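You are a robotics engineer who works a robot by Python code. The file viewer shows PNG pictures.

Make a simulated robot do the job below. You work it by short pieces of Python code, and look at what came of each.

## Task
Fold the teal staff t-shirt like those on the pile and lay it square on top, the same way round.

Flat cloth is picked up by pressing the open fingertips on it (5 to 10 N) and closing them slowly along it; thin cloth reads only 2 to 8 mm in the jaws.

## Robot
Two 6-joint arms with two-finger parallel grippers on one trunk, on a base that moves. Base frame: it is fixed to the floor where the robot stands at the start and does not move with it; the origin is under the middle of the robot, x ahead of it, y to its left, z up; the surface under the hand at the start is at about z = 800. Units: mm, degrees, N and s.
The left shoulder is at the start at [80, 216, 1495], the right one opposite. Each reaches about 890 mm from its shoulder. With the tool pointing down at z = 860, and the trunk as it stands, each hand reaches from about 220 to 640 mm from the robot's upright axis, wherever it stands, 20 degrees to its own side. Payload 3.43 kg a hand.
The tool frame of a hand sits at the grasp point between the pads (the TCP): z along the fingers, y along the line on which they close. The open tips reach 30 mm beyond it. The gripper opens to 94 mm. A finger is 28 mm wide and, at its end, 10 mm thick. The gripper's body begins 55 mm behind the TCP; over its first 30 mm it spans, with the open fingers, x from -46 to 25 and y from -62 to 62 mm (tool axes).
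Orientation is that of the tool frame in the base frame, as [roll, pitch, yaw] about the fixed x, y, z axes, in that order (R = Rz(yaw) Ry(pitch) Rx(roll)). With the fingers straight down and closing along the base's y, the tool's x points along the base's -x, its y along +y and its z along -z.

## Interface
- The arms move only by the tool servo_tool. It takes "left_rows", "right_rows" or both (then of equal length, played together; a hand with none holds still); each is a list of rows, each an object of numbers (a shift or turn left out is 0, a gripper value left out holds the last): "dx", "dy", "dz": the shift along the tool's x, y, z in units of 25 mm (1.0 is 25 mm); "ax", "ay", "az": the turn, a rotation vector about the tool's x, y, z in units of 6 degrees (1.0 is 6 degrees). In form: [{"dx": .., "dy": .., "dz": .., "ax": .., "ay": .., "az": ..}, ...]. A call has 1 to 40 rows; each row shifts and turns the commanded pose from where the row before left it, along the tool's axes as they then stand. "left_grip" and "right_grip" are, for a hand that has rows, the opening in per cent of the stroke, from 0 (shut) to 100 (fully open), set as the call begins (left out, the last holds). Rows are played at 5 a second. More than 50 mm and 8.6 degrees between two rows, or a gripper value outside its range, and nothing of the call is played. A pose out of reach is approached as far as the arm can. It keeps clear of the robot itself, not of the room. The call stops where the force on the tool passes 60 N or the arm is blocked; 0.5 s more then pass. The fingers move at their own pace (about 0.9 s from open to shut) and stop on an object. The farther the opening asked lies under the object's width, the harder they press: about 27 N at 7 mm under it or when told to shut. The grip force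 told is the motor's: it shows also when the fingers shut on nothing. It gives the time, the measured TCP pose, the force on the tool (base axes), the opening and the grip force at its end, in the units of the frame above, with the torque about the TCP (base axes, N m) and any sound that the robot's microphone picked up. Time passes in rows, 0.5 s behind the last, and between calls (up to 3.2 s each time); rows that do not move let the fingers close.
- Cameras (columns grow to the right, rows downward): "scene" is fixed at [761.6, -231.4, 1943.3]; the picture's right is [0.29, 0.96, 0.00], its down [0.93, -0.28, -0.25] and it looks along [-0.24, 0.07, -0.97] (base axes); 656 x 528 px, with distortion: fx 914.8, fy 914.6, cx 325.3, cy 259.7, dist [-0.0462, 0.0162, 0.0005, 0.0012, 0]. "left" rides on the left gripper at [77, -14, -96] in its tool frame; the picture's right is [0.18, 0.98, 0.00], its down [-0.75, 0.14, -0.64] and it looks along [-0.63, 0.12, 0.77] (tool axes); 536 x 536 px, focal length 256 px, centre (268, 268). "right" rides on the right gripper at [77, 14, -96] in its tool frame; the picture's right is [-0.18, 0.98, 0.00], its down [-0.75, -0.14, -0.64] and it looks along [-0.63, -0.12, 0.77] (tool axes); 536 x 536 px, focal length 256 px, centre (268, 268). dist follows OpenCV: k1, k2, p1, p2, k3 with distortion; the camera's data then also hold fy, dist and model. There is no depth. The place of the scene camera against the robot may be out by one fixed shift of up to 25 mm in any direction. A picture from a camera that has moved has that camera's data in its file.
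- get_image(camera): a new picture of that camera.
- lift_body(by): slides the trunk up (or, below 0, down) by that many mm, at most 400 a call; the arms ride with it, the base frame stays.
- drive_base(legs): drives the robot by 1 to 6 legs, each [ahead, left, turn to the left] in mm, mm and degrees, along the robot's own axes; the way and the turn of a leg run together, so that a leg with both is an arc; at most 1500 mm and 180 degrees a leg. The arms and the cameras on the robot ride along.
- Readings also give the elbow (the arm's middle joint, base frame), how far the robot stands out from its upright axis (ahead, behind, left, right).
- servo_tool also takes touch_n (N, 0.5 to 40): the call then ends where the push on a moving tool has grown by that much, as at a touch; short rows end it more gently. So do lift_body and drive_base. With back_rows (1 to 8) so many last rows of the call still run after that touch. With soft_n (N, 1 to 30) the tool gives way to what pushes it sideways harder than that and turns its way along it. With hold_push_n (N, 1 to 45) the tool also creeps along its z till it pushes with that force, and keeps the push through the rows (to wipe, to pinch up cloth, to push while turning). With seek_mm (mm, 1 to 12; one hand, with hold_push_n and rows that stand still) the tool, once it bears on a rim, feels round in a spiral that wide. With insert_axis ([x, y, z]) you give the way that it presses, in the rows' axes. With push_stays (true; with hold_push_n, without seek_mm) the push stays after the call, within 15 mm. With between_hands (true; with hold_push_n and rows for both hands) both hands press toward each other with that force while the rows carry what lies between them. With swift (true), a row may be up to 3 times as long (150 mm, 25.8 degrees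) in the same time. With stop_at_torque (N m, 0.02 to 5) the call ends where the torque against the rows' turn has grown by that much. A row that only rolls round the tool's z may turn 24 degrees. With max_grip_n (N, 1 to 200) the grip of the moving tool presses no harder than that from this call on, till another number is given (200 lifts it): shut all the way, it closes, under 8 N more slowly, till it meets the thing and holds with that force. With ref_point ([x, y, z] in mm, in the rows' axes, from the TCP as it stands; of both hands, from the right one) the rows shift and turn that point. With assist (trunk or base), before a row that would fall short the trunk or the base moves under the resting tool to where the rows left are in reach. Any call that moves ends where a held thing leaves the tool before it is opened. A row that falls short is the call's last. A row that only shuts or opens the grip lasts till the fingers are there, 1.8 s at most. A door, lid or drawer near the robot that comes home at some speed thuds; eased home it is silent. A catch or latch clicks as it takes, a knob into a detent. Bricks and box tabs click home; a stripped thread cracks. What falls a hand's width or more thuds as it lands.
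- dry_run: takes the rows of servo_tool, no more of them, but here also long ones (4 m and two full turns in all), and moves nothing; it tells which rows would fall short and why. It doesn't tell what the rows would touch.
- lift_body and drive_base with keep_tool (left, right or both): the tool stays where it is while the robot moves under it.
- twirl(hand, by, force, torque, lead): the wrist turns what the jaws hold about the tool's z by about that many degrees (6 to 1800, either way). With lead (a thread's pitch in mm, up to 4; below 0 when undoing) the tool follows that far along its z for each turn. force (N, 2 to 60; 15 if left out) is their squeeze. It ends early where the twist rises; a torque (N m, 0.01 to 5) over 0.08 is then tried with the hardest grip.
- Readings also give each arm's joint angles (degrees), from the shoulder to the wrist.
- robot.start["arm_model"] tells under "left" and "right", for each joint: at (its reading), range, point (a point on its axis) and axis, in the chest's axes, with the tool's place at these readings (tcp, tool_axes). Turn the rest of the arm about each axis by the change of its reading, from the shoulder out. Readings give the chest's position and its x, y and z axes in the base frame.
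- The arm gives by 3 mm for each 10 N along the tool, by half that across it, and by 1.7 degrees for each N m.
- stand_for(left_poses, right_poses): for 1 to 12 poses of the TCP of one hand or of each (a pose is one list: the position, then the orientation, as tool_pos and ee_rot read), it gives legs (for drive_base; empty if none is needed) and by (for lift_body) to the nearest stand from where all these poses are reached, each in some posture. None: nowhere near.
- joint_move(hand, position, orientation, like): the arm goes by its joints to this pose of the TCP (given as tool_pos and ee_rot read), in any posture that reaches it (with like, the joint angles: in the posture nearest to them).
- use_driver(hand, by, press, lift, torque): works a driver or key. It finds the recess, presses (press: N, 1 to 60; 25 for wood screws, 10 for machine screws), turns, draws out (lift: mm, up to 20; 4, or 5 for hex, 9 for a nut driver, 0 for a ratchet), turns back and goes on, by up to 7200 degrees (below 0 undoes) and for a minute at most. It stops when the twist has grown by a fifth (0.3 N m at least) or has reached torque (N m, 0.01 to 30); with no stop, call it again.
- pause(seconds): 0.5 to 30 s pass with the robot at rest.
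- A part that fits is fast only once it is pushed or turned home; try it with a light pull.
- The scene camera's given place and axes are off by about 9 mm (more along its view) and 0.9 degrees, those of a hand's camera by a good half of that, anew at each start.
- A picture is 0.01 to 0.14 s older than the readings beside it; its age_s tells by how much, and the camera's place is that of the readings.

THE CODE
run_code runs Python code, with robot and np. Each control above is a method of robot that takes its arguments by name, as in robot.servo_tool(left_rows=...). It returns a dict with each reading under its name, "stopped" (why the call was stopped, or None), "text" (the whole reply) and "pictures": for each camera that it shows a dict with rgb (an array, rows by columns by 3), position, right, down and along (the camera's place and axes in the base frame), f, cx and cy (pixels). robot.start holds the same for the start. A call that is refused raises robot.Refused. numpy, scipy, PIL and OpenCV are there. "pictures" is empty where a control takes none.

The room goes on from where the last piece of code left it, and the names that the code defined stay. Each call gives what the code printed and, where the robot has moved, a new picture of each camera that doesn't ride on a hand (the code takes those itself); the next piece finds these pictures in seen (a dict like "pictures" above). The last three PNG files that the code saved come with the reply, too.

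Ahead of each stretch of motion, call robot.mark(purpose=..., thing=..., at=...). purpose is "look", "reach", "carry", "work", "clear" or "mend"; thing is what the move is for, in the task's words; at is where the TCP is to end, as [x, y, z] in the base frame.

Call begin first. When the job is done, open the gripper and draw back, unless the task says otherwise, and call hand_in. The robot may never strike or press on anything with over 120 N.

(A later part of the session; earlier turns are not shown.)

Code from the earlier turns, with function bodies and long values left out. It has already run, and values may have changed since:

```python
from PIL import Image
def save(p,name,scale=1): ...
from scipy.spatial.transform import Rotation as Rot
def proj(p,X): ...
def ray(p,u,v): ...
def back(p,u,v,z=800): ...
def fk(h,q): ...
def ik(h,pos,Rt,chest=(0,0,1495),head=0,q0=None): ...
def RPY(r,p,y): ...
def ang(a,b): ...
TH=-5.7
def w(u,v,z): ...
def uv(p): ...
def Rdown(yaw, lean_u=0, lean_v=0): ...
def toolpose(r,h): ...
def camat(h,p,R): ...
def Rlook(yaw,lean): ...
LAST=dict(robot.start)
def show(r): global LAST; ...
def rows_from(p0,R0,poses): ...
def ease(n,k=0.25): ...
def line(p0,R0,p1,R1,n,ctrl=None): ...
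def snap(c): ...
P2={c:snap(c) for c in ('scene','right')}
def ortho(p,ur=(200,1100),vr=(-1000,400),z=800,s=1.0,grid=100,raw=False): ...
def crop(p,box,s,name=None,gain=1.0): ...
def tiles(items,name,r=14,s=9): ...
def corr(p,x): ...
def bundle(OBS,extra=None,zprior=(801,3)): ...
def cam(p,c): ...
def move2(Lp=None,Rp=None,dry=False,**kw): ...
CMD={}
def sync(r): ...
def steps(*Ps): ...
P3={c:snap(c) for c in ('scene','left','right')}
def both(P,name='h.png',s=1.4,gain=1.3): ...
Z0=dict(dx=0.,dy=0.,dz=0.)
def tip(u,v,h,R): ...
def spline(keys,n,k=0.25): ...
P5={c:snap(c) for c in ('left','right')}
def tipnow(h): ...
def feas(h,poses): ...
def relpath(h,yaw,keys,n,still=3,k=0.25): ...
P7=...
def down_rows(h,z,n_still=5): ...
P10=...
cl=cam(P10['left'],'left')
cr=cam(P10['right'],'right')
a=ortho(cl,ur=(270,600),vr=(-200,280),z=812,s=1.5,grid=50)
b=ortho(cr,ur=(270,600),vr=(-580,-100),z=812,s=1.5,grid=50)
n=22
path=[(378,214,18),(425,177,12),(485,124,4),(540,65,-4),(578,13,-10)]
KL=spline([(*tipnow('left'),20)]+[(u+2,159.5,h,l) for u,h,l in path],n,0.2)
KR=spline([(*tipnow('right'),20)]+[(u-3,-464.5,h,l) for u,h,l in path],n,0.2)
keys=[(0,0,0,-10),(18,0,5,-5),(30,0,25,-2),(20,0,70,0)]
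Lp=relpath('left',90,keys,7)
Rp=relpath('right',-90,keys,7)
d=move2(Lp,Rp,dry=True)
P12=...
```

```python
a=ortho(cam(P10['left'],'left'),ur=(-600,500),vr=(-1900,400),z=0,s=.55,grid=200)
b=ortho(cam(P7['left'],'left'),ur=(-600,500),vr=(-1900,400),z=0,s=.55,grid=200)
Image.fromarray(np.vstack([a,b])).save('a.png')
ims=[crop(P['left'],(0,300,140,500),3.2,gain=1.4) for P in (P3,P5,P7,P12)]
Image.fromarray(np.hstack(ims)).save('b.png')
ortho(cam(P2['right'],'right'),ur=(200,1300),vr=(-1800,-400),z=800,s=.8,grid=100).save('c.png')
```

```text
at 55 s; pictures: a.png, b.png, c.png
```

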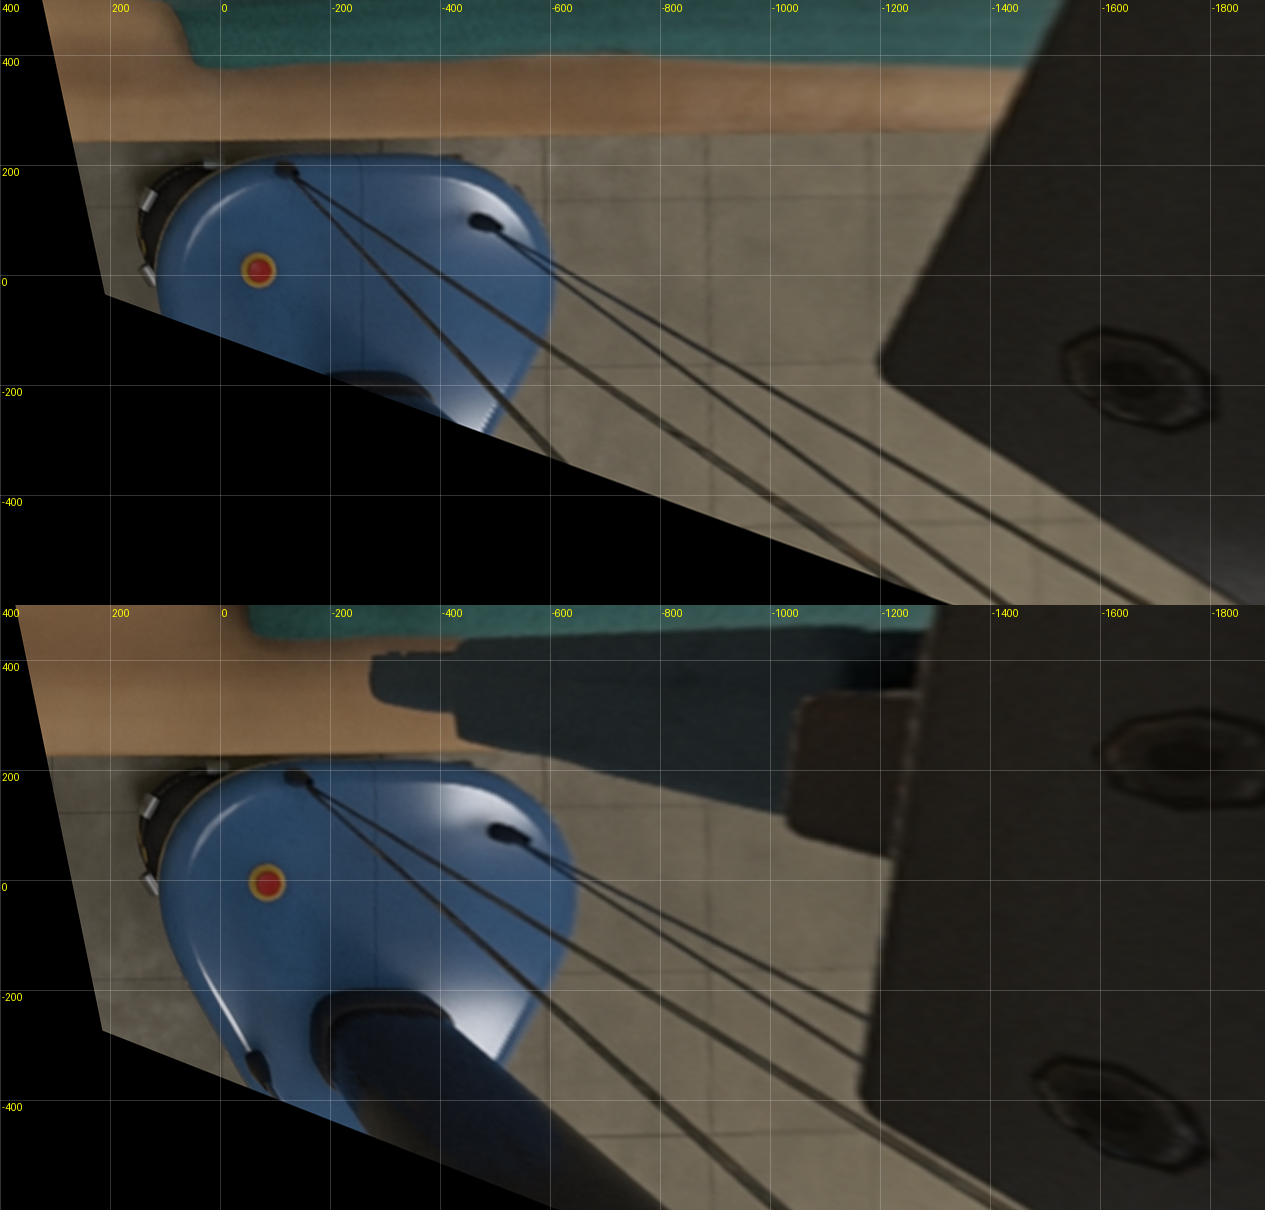

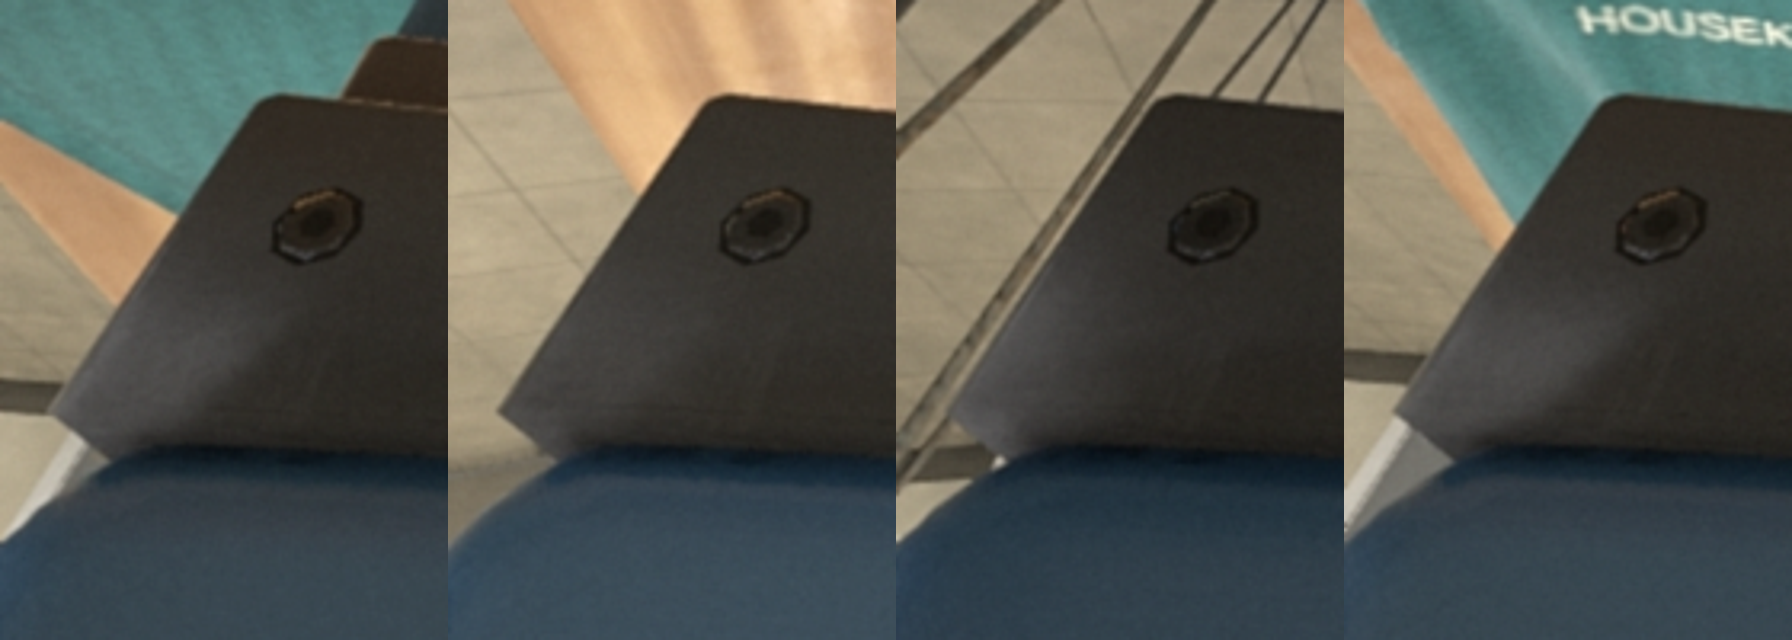

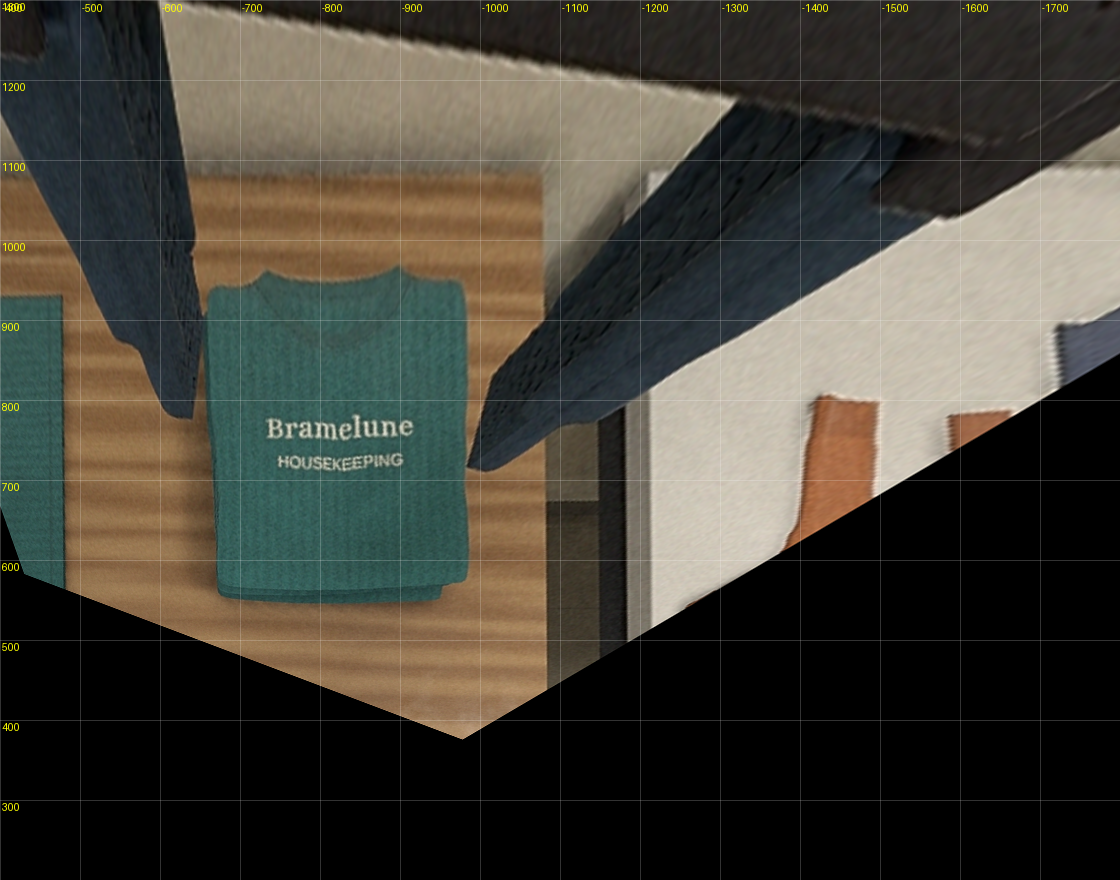

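```python
def segdist(a0,a1,b0,b1):
    t=np.linspace(0,1,30)[:,None]; A=a0+t*(a1-a0); B=b0+t*(b1-b0)
    return np.linalg.norm(A[:,None]-B[None],axis=2).min()
def armpts(h,q,chest,head):
    Rz=Rot.from_euler('z',head,degrees=True).as_matrix(); t,R,p=fk(h,q)
    return [Rz@x+chest for x in (p[1],p[3],p[5],t)]
def check(Lpose,Rpose,bu,bv,cz,head=0,q0=(None,None)):
    ch=w(bu,bv,cz); out=[]; PP=[]
    for h,(p,R),qq in (('left',Lpose,q0[0]),('right',Rpose,q0[1])):
        q,e,el=ik(h,p,R,chest=ch,head=TH+head,q0=qq); PP.append(armpts(h,q,ch,TH+head)); out.append((round(float(e),1),q.round().astype(int).tolist()))
    dm=min(segdist(PP[0][i],PP[0][i+1],PP[1][j],PP[1][j+1]) for i in range(3) for j in range(3))
    return out,round(dm),uv(PP[0][1]).round(),uv(PP[1][1]).round()
qR=[-20,30,0,40,0,-70,-150]
for bv,cz in ((-148.5,1447),(-148.5,1420),(-200,1420),(-230,1400)):
    print(bv,cz,check(tip(356,-143,5,Rdown(180)),tip(586,-143,5,Rdown(0)),-2,bv,cz,q0=(None,qR)))
n=16
Lp=line(*CMD['left'],w(356,-143,870),Rdown(180),n,ctrl=w(430,0,950))
Rp=line(*CMD['right'],w(586,-143,870),Rdown(0),n,ctrl=w(590,-280,950))
steps(Lp,Rp); d=move2(Lp,Rp,dry=True)
d=move2(Lp+[tip(356,-143,3,Rdown(180))],Rp+[tip(586,-143,3,Rdown(0))],dry=True)
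```

```text
-148.5 1447 ([(0.0, [-37, -1, 0, 90, 0, -89, 37]), (1.8, [-23, 48, 0, 12, 0, -60, -157])], 154, array([ 103.,   48., 1084.]), array([ 347., -247., 1232.]))
-148.5 1420 ([(0.0, [-37, -1, 0, 95, 0, -94, 37]), (0.0, [-23, 39, 0, 35, 0, -74, -157])], 122, array([ 101.,   50., 1057.]), array([ 315., -261., 1163.]))
-200 1420 ([(0.0, [-30, -6, 0, 100, 0, -94, 30]), (4.2, [-28, 51, 0, 12, 0, -63, -152])], 155, array([  78.,   15., 1056.]), array([ 346., -272., 1220.]))
-230 1400 ([(0.0, [-25, -8, 0, 106, 0, -98, 25]), (5.5, [-31, 53, 0, 12, 0, -64, -149])], 155, array([  66.,   -9., 1036.]), array([ 345., -286., 1211.]))
max step 33.4 6.9
max step 26.9 7.0
every row is in reach
right hand would fall short: row 17 (row 17: the arm is stretched; short by 8.0 mm and 0.0 degrees; the last pose is in reach with the trunk moved by -100.0 mm; with assist the robot looks for a place from which the rows are in reach)
at 55 s; pictures: scene
```

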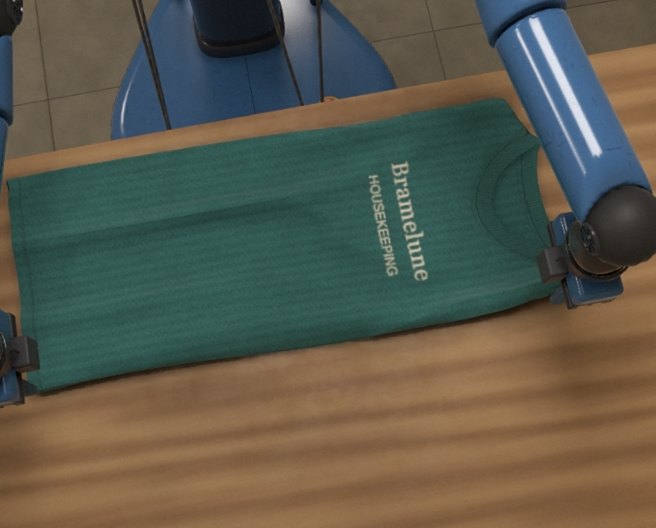

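```python
def Rpair(yaw_tool,turn,lean):
    # turn: rotation of the pair (0 = ridge along u, collar to +v; -90 = collar to +u); lean: fingers point to the collar side
    return Rot.from_euler('z',turn,degrees=True).as_matrix()@Rdown(yaw_tool,0,lean)
print(uv(Rpair(180,0,20)[:,2]).round(2),uv(Rpair(180,-90,20)[:,2]).round(2))
for (bu,bv,hd) in ((-20,-300,25),(-25,-330,30),(-30,-360,35),(-35,-400,45)):
  for cz in (1447,):
    print('stand',bu,bv,hd,cz)
    for hh,lean,dc in ((3,0,0),(150,0,0),(250,0,0),(250,25,0),(330,25,0),(330,40,0),(330,25,55),(330,0,55)):
        o=check(tip(356,-143,hh,Rpair(180,0,lean)),tip(586,-143,hh,Rpair(0,0,lean)),bu,bv,cz+dc,head=hd,q0=([-30,10,0,90,0,-90,0],[0,30,0,60,0,-70,-150]))
        print('  ',hh,lean,dc,o[0],o[1])
```

```text
[ 0.    0.34 -0.94] [ 0.34  0.   -0.94]
stand -20 -300 25 1447
   3 0 0 [(0.0, [-35, 8, 0, 79, 0, -87, 10]), (0.0, [-11, 42, 0, 24, 0, -66, -144])] 165
   150 0 0 [(0.0, [-35, 9, 0, 104, 0, -113, 10]), (0.0, [-11, 33, 0, 69, 0, -101, -144])] 134
   250 0 0 [(50.5, [-35, 8, 0, 119, 0, -115, 10]), (6.9, [-11, 36, 0, 80, 0, -115, -144])] 152
   250 25 0 [(56.6, [-49, 11, 0, 111, -31, -115, 6]), (0.0, [-1, 27, 0, 92, 23, -106, -144])] 139
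   330 25 0 [(93.6, [-51, 12, 0, 120, -38, -115, -1]), (7.1, [-1, 33, 0, 98, 25, -115, -139])] 156
   330 40 0 [(84.7, [-56, 14, 0, 112, -56, -115, -7]), (0.0, [4, 28, 0, 101, 39, -107, -140])] 137
   330 25 55 [(68.6, [-49, 11, 0, 114, -33, -115, 4]), (0.0, [-1, 29, 0, 94, 24, -110, -143])] 145
   330 0 55 [(63.9, [-35, 8, 0, 122, 0, -115, 10]), (21.2, [-11, 37, 0, 82, 0, -115, -144])] 154
stand -25 -330 30 1447
   3 0 0 [(0.0, [-35, 11, 0, 75, 0, -86, 5]), (0.0, [-8, 44, 0, 21, 0, -64, -142])] 171
   150 0 0 [(0.0, [-35, 12, 0, 100, 0, -112, 5]), (0.0, [-8, 33, 0, 68, 0, -101, -142])] 140
   250 0 0 [(47.3, [-35, 12, 0, 114, 0, -115, 5]), (5.8, [-8, 37, 0, 79, 0, -115, -142])] 154
   250 25 0 [(46.7, [-49, 14, 0, 107, -31, -115, 1]), (0.0, [2, 27, 0, 92, 23, -106, -143])] 140
   330 25 0 [(83.5, [-50, 15, 0, 116, -38, -115, -6]), (5.0, [2, 33, 0, 98, 25, -115, -138])] 156
   330 40 0 [(70.9, [-56, 17, 0, 109, -55, -115, -10]), (0.0, [7, 27, 0, 101, 38, -107, -139])] 144
   330 25 55 [(58.6, [-49, 14, 0, 111, -33, -115, -1]), (0.0, [2, 29, 0, 94, 23, -109, -141])] 146
   330 0 55 [(60.7, [-35, 12, 0, 117, 0, -115, 5]), (20.0, [-8, 37, 0, 81, 0, -115, -142])] 156
stand -30 -360 35 1447
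   3 0 0 [(0.0, [-36, 15, 0, 69, 0, -85, 1]), (0.6, [-4, 48, 0, 12, 0, -60, -141])] 180
   150 0 0 [(0.0, [-36, 16, 0, 95, 0, -111, 1]), (0.0, [-4, 34, 0, 67, 0, -100, -141])] 145
   250 0 0 [(42.8, [-36, 16, 0, 109, 0, -115, 1]), (4.1, [-4, 37, 0, 79, 0, -115, -141])] 156
   250 25 0 [(35.9, [-49, 18, 0, 103, -31, -115, -3]), (0.0, [5, 27, 0, 92, 22, -105, -141])] 141
   330 25 0 [(72.8, [-50, 19, 0, 112, -37, -115, -10]), (2.7, [5, 33, 0, 98, 24, -115, -136])] 156
   330 40 0 [(57.0, [-55, 20, 0, 106, -53, -115, -13]), (0.0, [10, 27, 0, 101, 37, -106, -137])] 146
   330 25 55 [(47.9, [-49, 18, 0, 106, -32, -115, -5]), (0.0, [5, 29, 0, 94, 23, -108, -140])] 146
   330 0 55 [(56.3, [-36, 16, 0, 112, 0, -115, 1]), (18.3, [-4, 38, 0, 80, 0, -115, -141])] 158
stand -35 -400 45 1447
   3 0 0 [(0.0, [-39, 24, 0, 56, 0, -80, -6]), (0.0, [4, 40, 0, 27, 0, -68, -139])] 172
   150 0 0 [(0.0, [-39, 23, 0, 84, 0, -107, -6]), (0.0, [4, 32, 0, 69, 0, -102, -139])] 150
   250 0 0 [(30.5, [-39, 25, 0, 97, 0, -115, -6]), (8.3, [4, 36, 0, 81, 0, -115, -139])] 154
   250 25 0 [(15.9, [-51, 25, 0, 94, -29, -115, -8]), (0.0, [13, 26, 0, 94, 22, -105, -140])] 141
   330 25 0 [(53.3, [-52, 26, 0, 102, -35, -115, -14]), (4.8, [13, 32, 0, 100, 24, -115, -135])] 154
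   330 40 0 [(33.6, [-58, 27, 0, 97, -50, -115, -17]), (0.0, [19, 26, 0, 104, 37, -106, -136])] 147
   330 25 55 [(28.2, [-51, 25, 0, 97, -31, -115, -10]), (0.0, [13, 28, 0, 97, 22, -109, -138])] 145
   330 0 55 [(44.2, [-39, 25, 0, 100, 0, -115, -6]), (22.5, [4, 36, 0, 83, 0, -115, -139])] 155
at 55 s; pictures: none, as the robot has not moved
```

```python
def pair(cu,cv,h,turn,lean,half=115):
    a=np.radians(turn); du,dv=half*np.cos(a),half*np.sin(a)
    return tip(cu-du,cv-dv,h,Rpair(180,turn,lean)),tip(cu+du,cv+dv,h,Rpair(0,turn,lean))
def chk(K,bu,bv,cz,hd):
    q=([-30,10,0,90,0,-90,0],[0,30,0,60,0,-70,-150])
    for k in K:
        L,R=pair(*k); o=check(L,R,bu,bv,cz,head=hd,q0=q); q=(o[0][0][1],o[0][1][1])
        print(np.round(k).astype(int).tolist(),o[0],o[1])
print('pinch'); chk([(471,-143,3,0,0)],-33,-385,1440,40)
print('lift'); keys=[(471,-143,63,0,0),(471,-140,170,0,5),(473,-118,260,-4,22),(480,-75,335,-18,38),(490,-10,415,-50,45)]
chk(spline(keys,12),-33,-385,1500,40)
print('lay'); keys=[(600,-805,415,-89,45),(800,-805,410,-89,55),(930,-805,375,-89,60),(800,-805,265,-89,58),(580,-805,72,-89,50)]
chk(spline(keys,12),25,-800,1500,0)
```

```text
pinch
[471, -143, 3, 0, 0] [(0.0, [-37, 19, 0, 65, 0, -84, -3]), (0.0, [0, 42, 0, 25, 0, -67, -140])] 172
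lift
[471, -143, 75, 0, 0] [(0.0, [-37, 19, 0, 67, 0, -86, -3]), (0.0, [0, 39, 0, 33, 0, -72, -140])] 165
[471, -143, 100, 0, 1] [(0.0, [-37, 18, 0, 73, -1, -91, -3]), (0.0, [0, 36, 0, 45, 1, -80, -140])] 156
[471, -141, 138, 0, 3] [(0.0, [-38, 18, 0, 80, -3, -98, -2]), (0.0, [0, 33, 0, 57, 2, -88, -141])] 148
[471, -139, 178, 0, 6] [(0.0, [-39, 19, 0, 86, -6, -105, -2]), (0.0, [1, 31, 0, 67, 4, -94, -141])] 144
[472, -132, 218, -1, 13] [(0.0, [-41, 20, 0, 91, -13, -110, -5]), (0.0, [3, 29, 0, 77, 10, -97, -140])] 145
[473, -119, 256, -4, 21] [(0.0, [-43, 21, 0, 95, -23, -114, -10]), (0.0, [5, 27, 0, 85, 17, -98, -137])] 151
[475, -103, 292, -8, 29] [(0.0, [-44, 21, 0, 99, -32, -114, -19]), (0.0, [7, 25, 0, 92, 22, -96, -132])] 164
[479, -81, 327, -16, 37] [(0.0, [-42, 20, 0, 104, -38, -109, -31]), (0.0, [7, 22, 0, 100, 23, -93, -124])] 186
[483, -58, 359, -25, 41] [(0.0, [-37, 19, 0, 110, -36, -103, -45]), (0.0, [4, 21, 0, 107, 19, -91, -113])] 209
[486, -34, 388, -37, 44] [(0.0, [-30, 20, 0, 113, -28, -97, -60]), (0.0, [0, 19, 0, 114, 9, -90, -99])] 226
[489, -18, 407, -46, 45] [(0.0, [-24, 22, 0, 114, -19, -94, -71]), (0.0, [-5, 19, 0, 117, 0, -92, -90])] 230
[490, -10, 415, -50, 45] [(0.0, [-21, 23, 0, 113, -15, -93, -76]), (0.0, [-7, 20, 0, 118, -5, -93, -85])] 230
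lay
[624, -805, 415, -89, 46] [(0.0, [-17, 15, 0, 125, -13, -95, -78]), (0.0, [-15, 15, 0, 125, -10, -94, -81])] 230
[676, -805, 414, -89, 49] [(0.0, [-16, 20, 0, 116, -12, -87, -78]), (0.0, [-13, 20, 0, 116, -9, -87, -81])] 230
[753, -805, 412, -89, 53] [(0.0, [-13, 27, 0, 100, -12, -76, -78]), (0.0, [-11, 27, 0, 100, -8, -75, -82])] 230
[841, -805, 406, -89, 57] [(0.0, [-11, 37, 0, 79, -12, -60, -77]), (0.0, [-10, 37, 0, 79, -8, -60, -81])] 230
[926, -805, 381, -89, 60] [(0.0, [-10, 51, 0, 45, -16, -38, -72]), (0.0, [-8, 52, 0, 44, -11, -37, -78])] 230
[899, -805, 340, -89, 60] [(0.0, [-11, 44, 0, 51, -16, -38, -71]), (0.0, [-9, 45, 0, 51, -11, -37, -77])] 230
[819, -805, 280, -89, 58] [(0.0, [-12, 28, 0, 70, -17, -42, -70]), (0.0, [-10, 28, 0, 70, -12, -41, -76])] 230
[755, -805, 226, -89, 57] [(0.0, [-14, 18, 0, 77, -19, -41, -67]), (0.0, [-11, 18, 0, 77, -14, -39, -73])] 230
[693, -805, 172, -89, 55] [(0.0, [-15, 9, 0, 81, -22, -38, -63]), (0.0, [-13, 9, 0, 81, -17, -37, -70])] 230
[635, -805, 121, -89, 53] [(0.0, [-18, 2, 0, 82, -26, -35, -57]), (0.0, [-15, 2, 0, 82, -20, -33, -64])] 230
[597, -805, 87, -89, 51] [(0.0, [-19, -2, 0, 81, -30, -33, -51]), (0.0, [-16, -2, 0, 81, -24, -31, -60])] 230
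[580, -805, 72, -89, 50] [(0.0, [-20, -4, 0, 80, -31, -32, -49]), (0.0, [-17, -4, 0, 80, -25, -30, -57])] 230
at 55 s; pictures: none, as the robot has not moved
```

```python
def leg_to(u,v,hd):
    x,y,h0=LAST['robot x, y, heading']; t=w(u,v,0); dth=(hd+TH)-h0
    a=np.radians(h0+dth/2); D=np.array([t[0]-x,t[1]-y]); s=np.sinc(np.radians(dth/2)/np.pi)
    return [float((np.cos(a)*D[0]+np.sin(a)*D[1])/s),float((-np.sin(a)*D[0]+np.cos(a)*D[1])/s),float(dth)]
leg=leg_to(-33,-388,40); print(leg)
robot.mark(purpose='reach',thing='teal t-shirt, both edges at mid-length',at=w(586,-143,836).tolist())
r=robot.drive_base(legs=[leg]); show(r); sync(r)
print(uv([*r['robot x, y, heading'][:2],0]),r['robot x, y, heading'][2]-TH)
P13={c:snap(c) for c in ('left','right','scene')}
ortho(cam(P13['scene'],'scene'),ur=(230,780),vr=(-560,300),z=812,s=1.5,grid=50).save('c.png')
```

```text
[-113.62190602007193, -218.61172619437443, 39.8]
t 56.8 stopped: None base [-73.8, -384.8, 32.9] chest z 1447.2
  left uvz [243.1 227.3 916.3] rot [-179.7, 0.2, 123.3] F [-0.4, -0.9, -0.1] w 33.2 g 0.1 q [10.1, 30.4, 0.0, 60.4, 0.2, -91.2, -99.8]
  right uvz [ 628.4 -265.1  915.5] rot [-179.6, 0.0, -56.8] F [-0.6, 0.2, 1.9] w 33.0 g 0.0 q [11.1, 28.8, 0.0, 63.0, 0.0, -91.5, -101.3]
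[ -35.21686136 -390.22718085    0.        ] 38.6
at 57 s; pictures: scene, c.png
```

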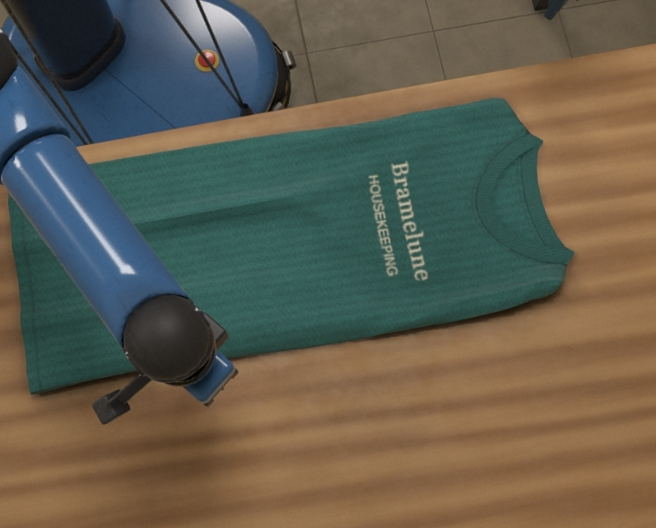

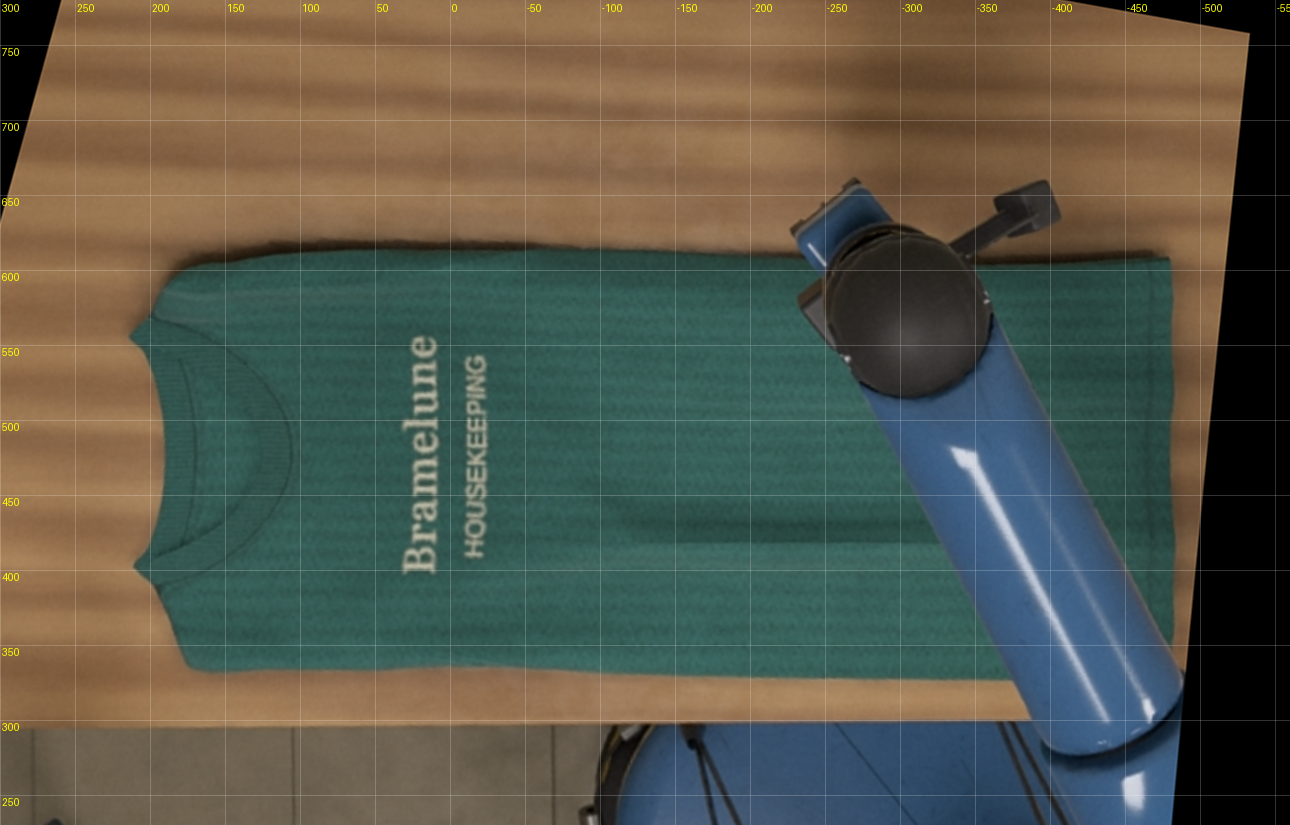

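```python
n=14
gl=w(355,-145,858); gr=w(586,-147,858)
Lp=line(*CMD['left'],gl,Rdown(180),n,ctrl=w(330,-90,940))
Rp=line(*CMD['right'],gr,Rdown(0),n,ctrl=w(590,-155,920))
steps(Lp,Rp)
d=move2(Lp+[(w(355,-145,832),Rdown(180))],Rp+[(w(586,-147,832),Rdown(0))],dry=True)
print(check((w(355,-145,834),Rdown(180)),(w(586,-147,834),Rdown(0)),-35,-390,1447,head=38.6,q0=([-30,10,0,90,0,-90,0],[0,30,0,60,0,-70,-150])))
```

```text
max step 49.1 4.5
max step 17.1 4.5
right hand would fall short: row 15 (row 15: the arm is stretched; short by 14.0 mm and 0.0 degrees; the last pose is in reach with the trunk moved by -150.0 mm; with assist the robot looks for a place from which the rows are in reach)
([(0.0, [-35, 19, 0, 64, 0, -83, -3]), (5.5, [-2, 48, 0, 12, 0, -59, -140])], 182, array([  45., -163., 1117.]), array([ 385., -319., 1231.]))
at 57 s; pictures: scene
```

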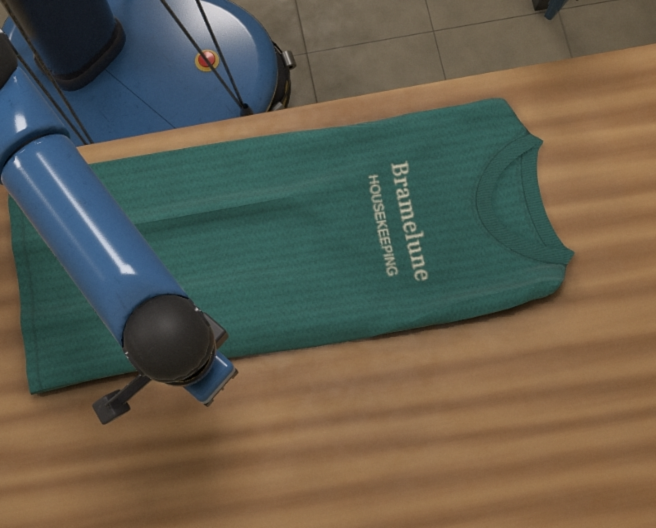

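```python
n=15
Lp=line(*CMD['left'],w(355,-145,893),Rdown(180),n,ctrl=w(325,-50,930))
Rp=line(*CMD['right'],w(586,-147,893),Rdown(0),n)
steps(Lp,Rp); d=move2(Lp,Rp,dry=True)
if 'every row is in reach' in d['text']:
    r=move2(Lp,Rp,left_grip=80,right_grip=80)
    r=robot.lift_body(by=-37); show(r); sync(r)
    P14={c:snap(c) for c in ('left','right','scene')}; both(P14)
    a=ortho(cam(P14['left'],'left'),ur=(260,520),vr=(-300,0),z=812,s=2.4,grid=50); b=ortho(cam(P14['right'],'right'),ur=(420,680),vr=(-300,0),z=812,s=2.4,grid=50)
    Image.fromarray(np.hstack([a,b])).save('o.png')
```

```text
max step 42.0 4.2
max step 10.5 4.2
every row is in reach
t 60.6 stopped: None base [-73.8, -384.6, 32.9] chest z 1447.2
  left uvz [ 353.5 -143.1  892.6] rot [179.9, -0.2, 174.2] F [-0.3, 0.9, -1.1] w 75.6 g 0.0 q [-35.3, 17.4, 0.0, 76.6, -0.1, -94.2, -3.4]
  right uvz [ 585.9 -145.8  892.7] rot [179.7, -0.1, -5.8] F [0.6, 1.0, 0.0] w 74.6 g 0.1 q [-1.9, 37.5, 0.0, 43.9, -0.3, -81.5, -139.4]
   ["left joints allow a turn about the tool's z of: [160.0, -170.0]", "right joints allow a turn about the tool's z of: [310.0, -30.0]"]
t 61.7 stopped: None base [-73.8, -384.5, 32.9] chest z 1410.1
  left uvz [ 353.2 -143.1  856.1] rot [179.9, -0.1, 174.2] F [0.1, 0.1, 0.0] w 75.6 g 0.0 q [-35.2, 17.4, 0.0, 76.7, -0.1, -94.2, -3.4]
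  right uvz [ 585.6 -146.2  856.6] rot [179.7, -0.1, -5.8] F [-0.4, 0.5, 0.8] w 74.6 g 0.1 q [-1.9, 37.4, 0.0, 44.1, -0.3, -81.6, -139.4]
at 62 s; pictures: scene, h.png, o.png
```

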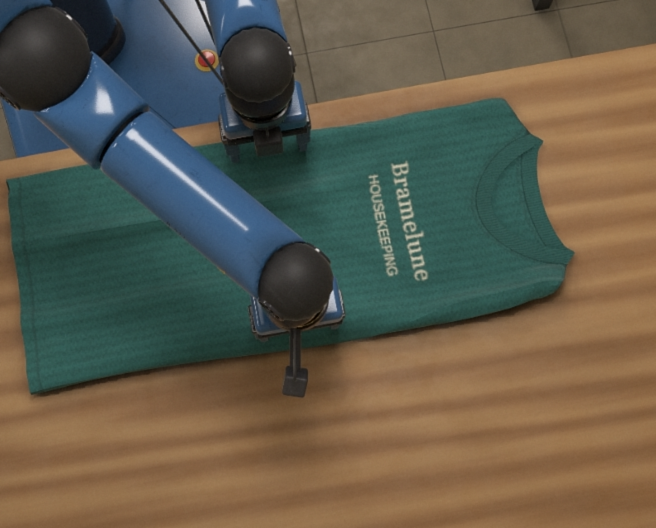

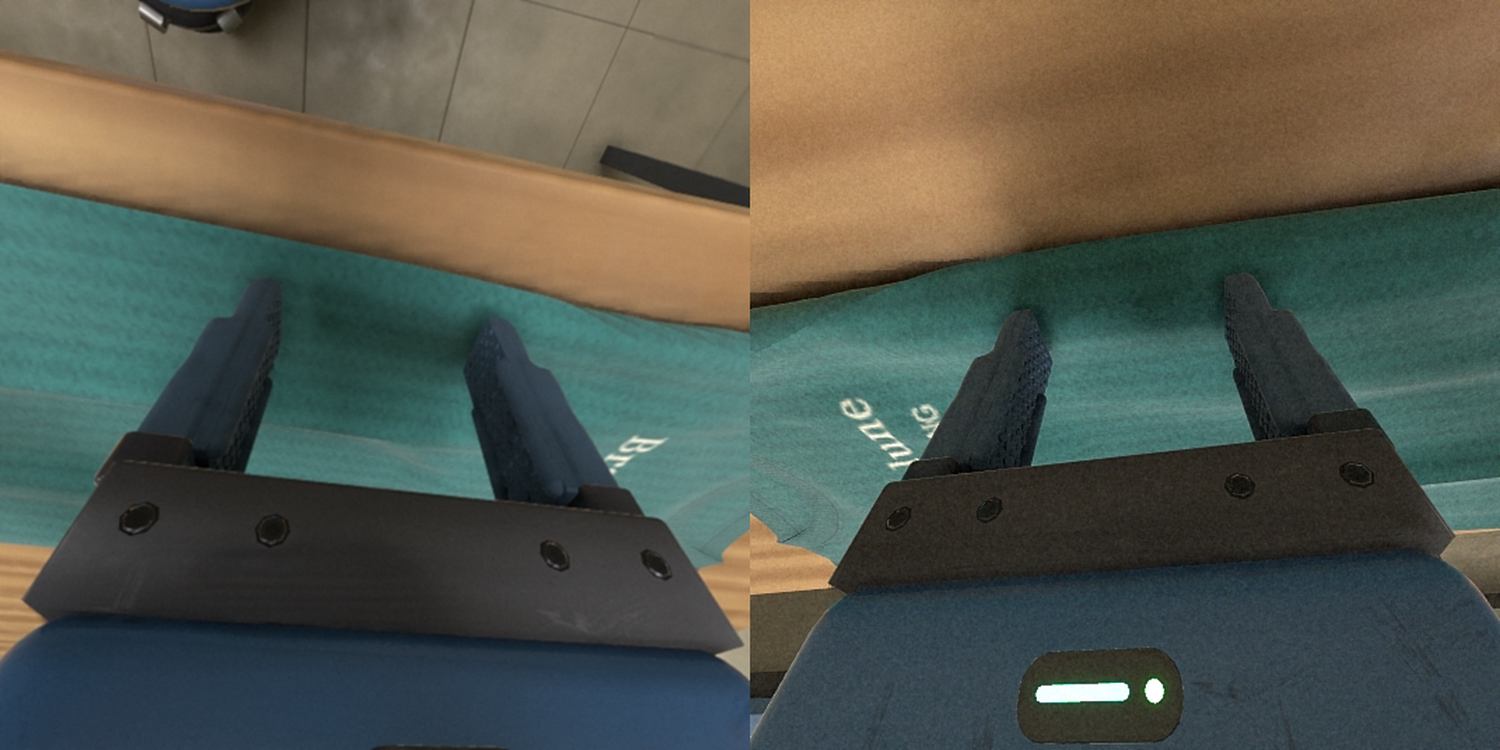

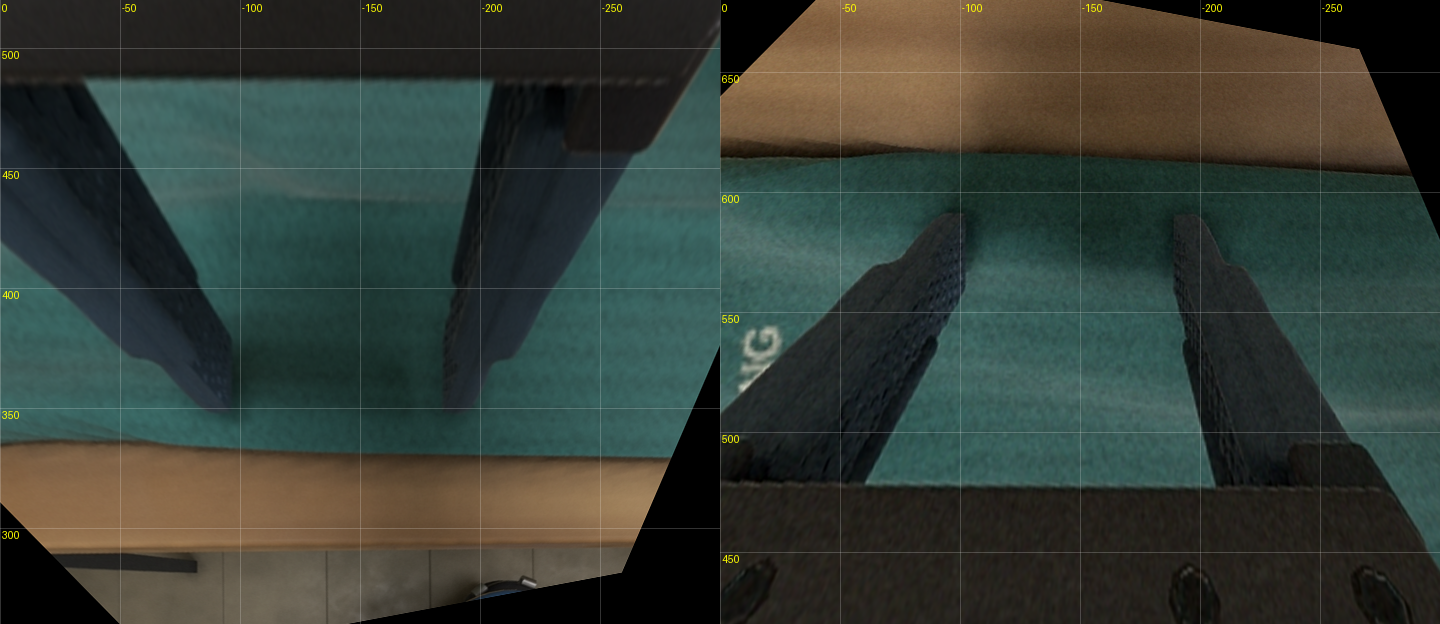

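```python
Lp=line(*CMD['left'],w(356,-145,838),Rdown(180),3); Rp=line(*CMD['right'],w(588,-146.5,838),Rdown(0),3)
r=robot.servo_tool(left_rows=rows_from(*CMD['left'],Lp)+[Z0]*5,right_rows=rows_from(*CMD['right'],Rp)+[Z0]*5,hold_push_n=8); show(r); sync(r)
if min(r['left_ft_force'][2],r['right_ft_force'][2])>5.5:
    robot.mark(purpose='work',thing='teal t-shirt, pinch both edges at mid-length',at=w(588,-146,835).tolist())
    rows=[Z0]*6
    r=robot.servo_tool(left_rows=rows,right_rows=rows,hold_push_n=8,left_grip=0,right_grip=0); show(r); sync(r)
    P15={c:snap(c) for c in ('left','right','scene')}; both(P15)
    ortho(cam(P15['scene'],'scene'),ur=(230,780),vr=(-560,300),z=810,s=1.5,grid=50).save('c.png')
    Image.fromarray(np.hstack([crop(P15['left'],(200,150,350,290),4.5,gain=1.6),crop(P15['right'],(190,150,340,290),4.5,gain=1.8)])).save('z.png')
```

```text
t 63.6 stopped: None base [-73.8, -384.5, 32.9] chest z 1410.1
  left uvz [ 356.7 -144.6  834.4] rot [-180.0, 0.3, 174.3] F [-2.1, 0.1, 6.8] w 75.6 g 0.1 q [-35.4, 18.2, 0.0, 71.5, 0.0, -89.5, -3.2]
  right uvz [ 587.3 -146.3  835.7] rot [-179.9, -0.3, -5.8] F [-1.1, -0.3, 5.4] w 74.6 g 0.1 q [-1.6, 39.9, 0.0, 35.5, -0.1, -75.2, -139.6]
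   ["left joints allow a turn about the tool's z of: [170.0, -170.0]", "right joints allow a turn about the tool's z of: [310.0, -30.0]"]
at 64 s; pictures: scene
```

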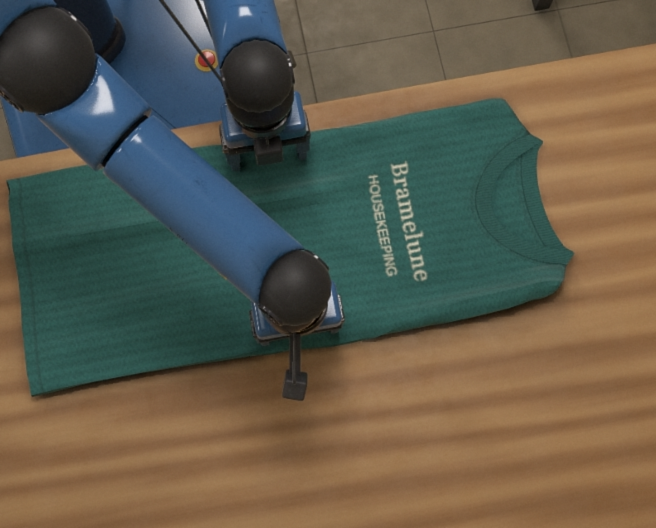

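```python
robot.mark(purpose='work',thing='teal t-shirt, pinch both edges at mid-length',at=w(588,-146,835).tolist())
rows=[Z0]*6
r=robot.servo_tool(left_rows=rows,right_rows=rows,hold_push_n=8,left_grip=0,right_grip=0); show(r); sync(r)
P15={c:snap(c) for c in ('left','right','scene')}; both(P15)
ortho(cam(P15['scene'],'scene'),ur=(230,780),vr=(-560,300),z=810,s=1.5,grid=50).save('c.png')
Image.fromarray(np.hstack([crop(P15['left'],(200,150,350,290),4.5,gain=1.6),crop(P15['right'],(190,150,340,290),4.5,gain=1.8)])).save('z.png')
```

```text
t 66.7 stopped: None base [-73.8, -384.6, 32.9] chest z 1410.1
  left uvz [ 357.3 -145.7  834.3] rot [180.0, 0.6, 174.4] F [0.6, 0.8, 7.6] w 8.6 g 27.3 q [-35.5, 18.2, 0.0, 71.5, 0.1, -89.1, -3.0]
  right uvz [ 588.5 -145.8  835.1] rot [-179.6, 0.1, -6.0] F [-1.9, -1.1, 8.5] w 8.5 g 26.9 q [-1.4, 40.9, 0.0, 33.4, 0.4, -74.2, -139.8]
   ["left joints allow a turn about the tool's z of: [170.0, -170.0]", "right joints allow a turn about the tool's z of: [310.0, -30.0]"]
at 67 s; pictures: scene, h.png, c.png, z.png
```

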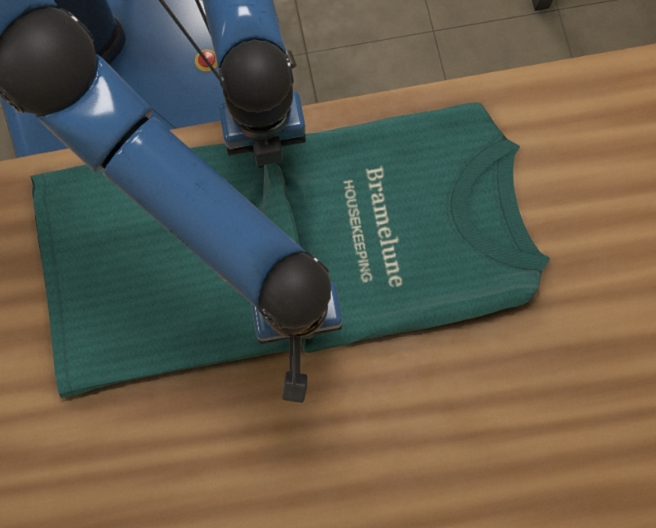

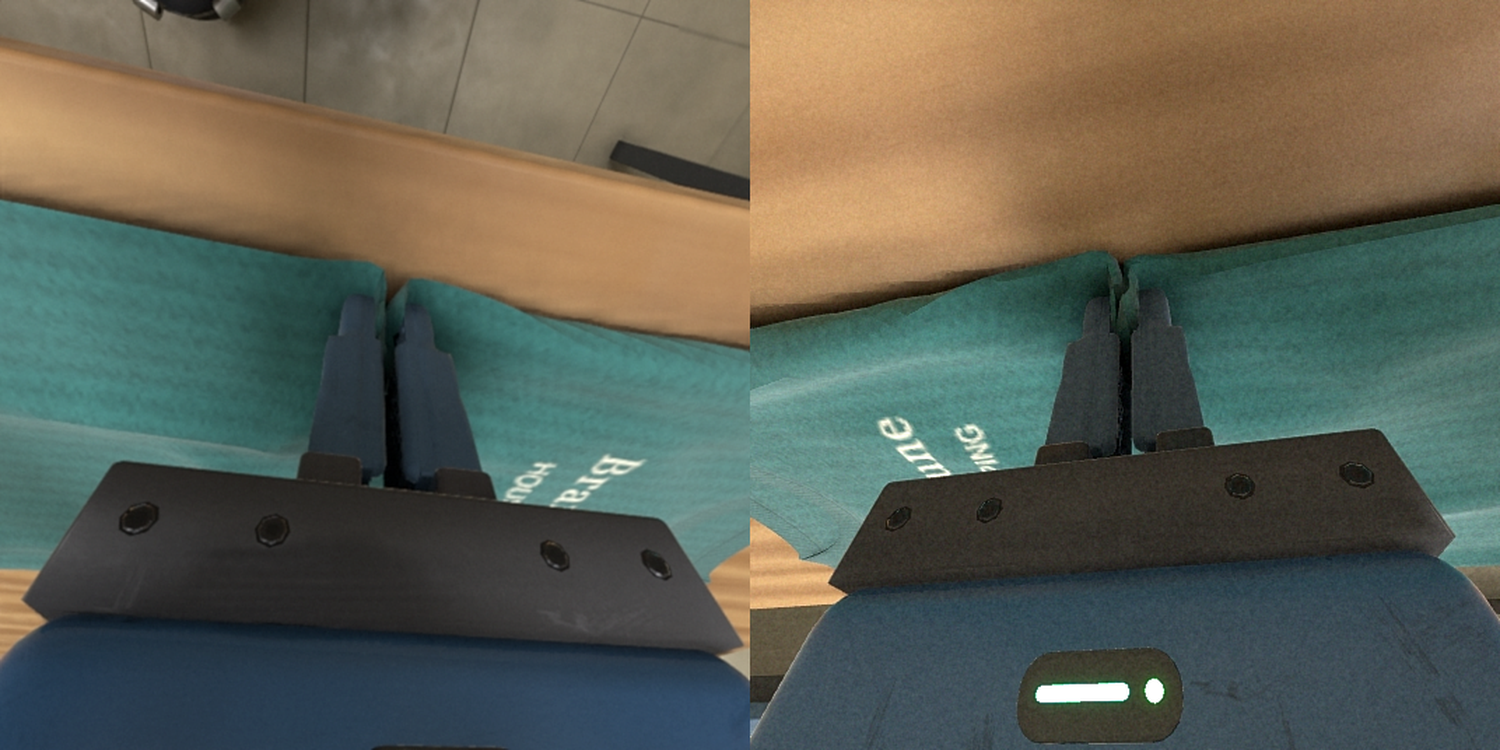

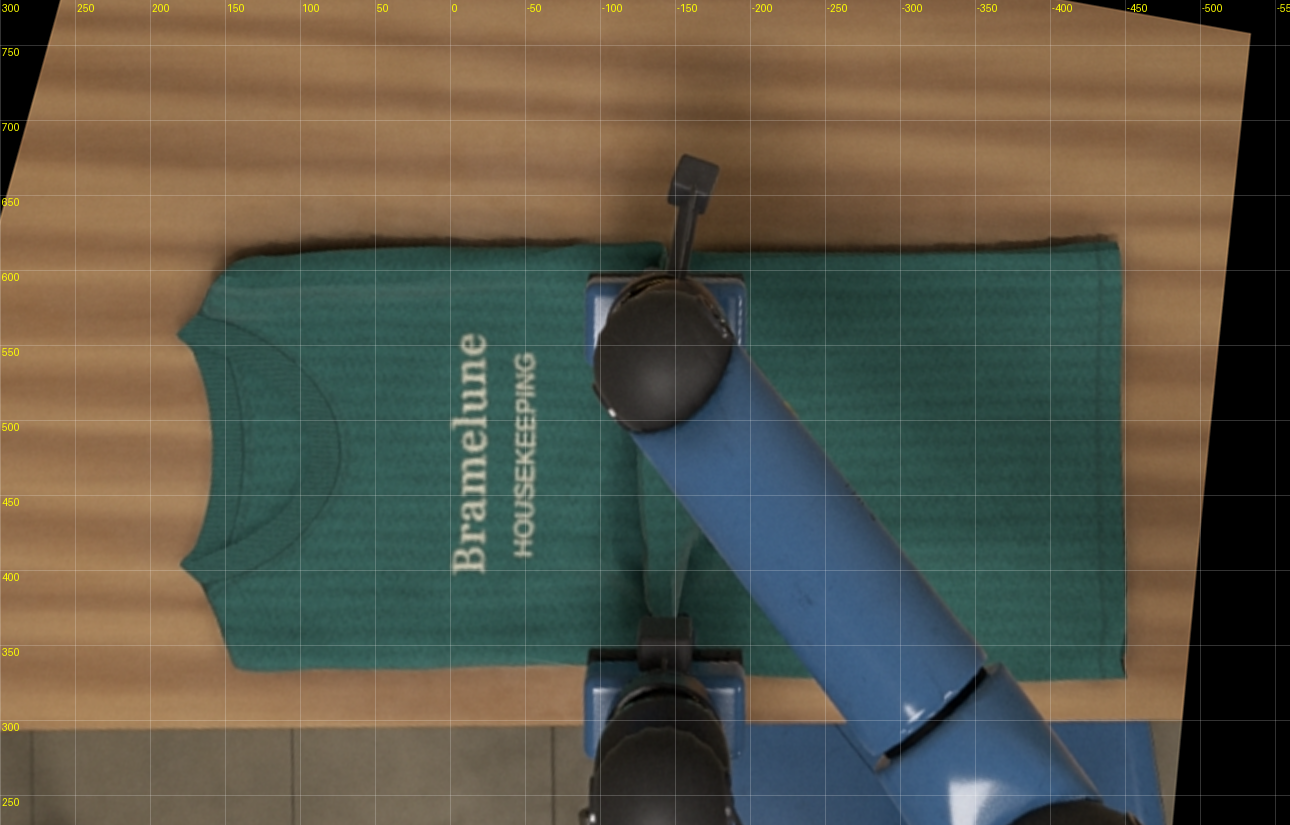

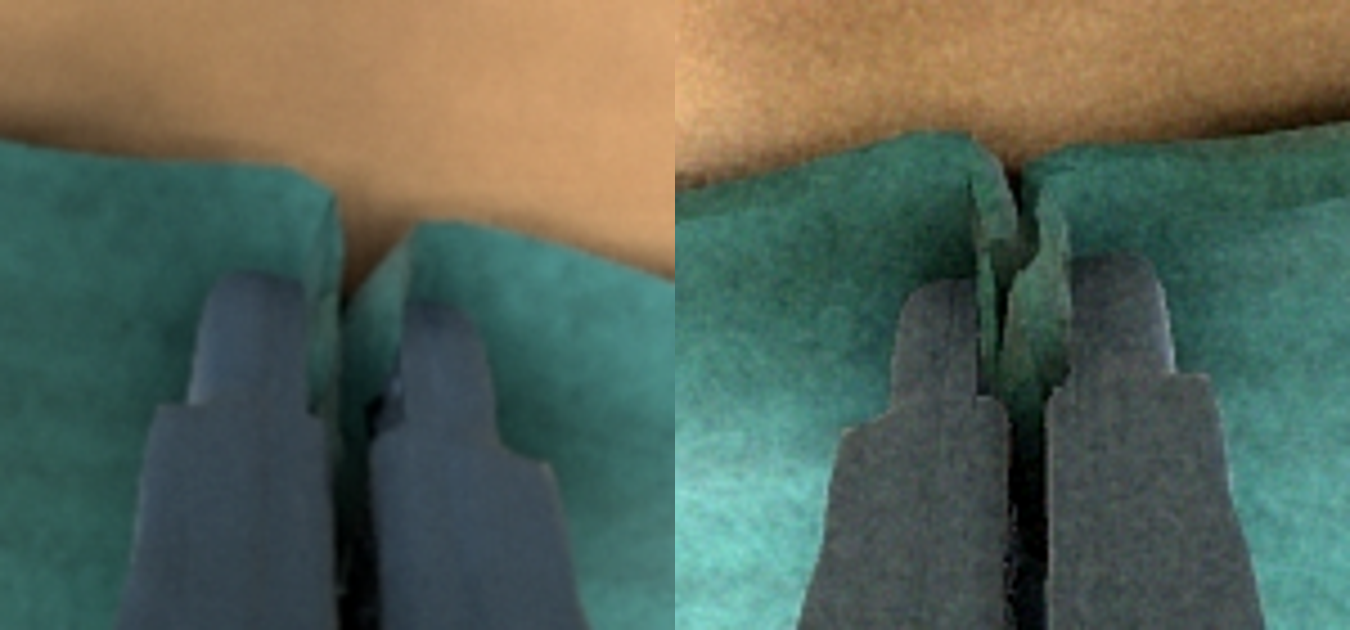

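```python
robot.mark(purpose='carry',thing='teal t-shirt, lifted at its half-way fold, to the pile',at=w(555,-60,1235).tolist())
r=robot.lift_body(by=90); show(r); sync(r)
P16={c:snap(c) for c in ('left','right','scene')}; both(P16)
tl,tr=tipnow('left'),tipnow('right'); print(tl,tr); c0=(tl+tr)/2; half0=np.linalg.norm((tl-tr)[:2])/2
keys=[(c0[0],c0[1],c0[2],0,0,half0),(472,-141,170,0,5,half0+1),(475,-118,258,-5,22,half0+1),(481,-70,335,-19,38,half0+1),(481,18,412,-50,45,half0+1)]
K=spline(keys,24,0.2)
PP=[pair(*k) for k in K]; Lp=[p[0] for p in PP]; Rp=[p[1] for p in PP]
steps(Lp,Rp); d=move2(Lp,Rp,dry=True)
```

```text
t 68.4 stopped: None base [-73.9, -384.6, 32.9] chest z 1500.3
  left uvz [ 356.4 -145.   919. ] rot [-179.9, 0.2, 174.4] F [-0.1, 0.9, -1.7] w 8.5 g 27.3 q [-35.4, 18.1, 0.0, 70.7, 0.1, -88.7, -3.1]
  right uvz [ 588.4 -146.2  921. ] rot [-179.6, 0.2, -6.0] F [-1.1, 0.1, 0.0] w 8.5 g 27.1 q [-1.4, 40.8, 0.0, 33.1, 0.5, -73.8, -139.9]
[ 356.47047454 -145.07508406   86.50022846] [ 588.32440847 -145.97027038   88.50091384]
max step 26.9 5.3
max step 18.6 5.3
every row is in reach
at 69 s; pictures: scene, h.png
```

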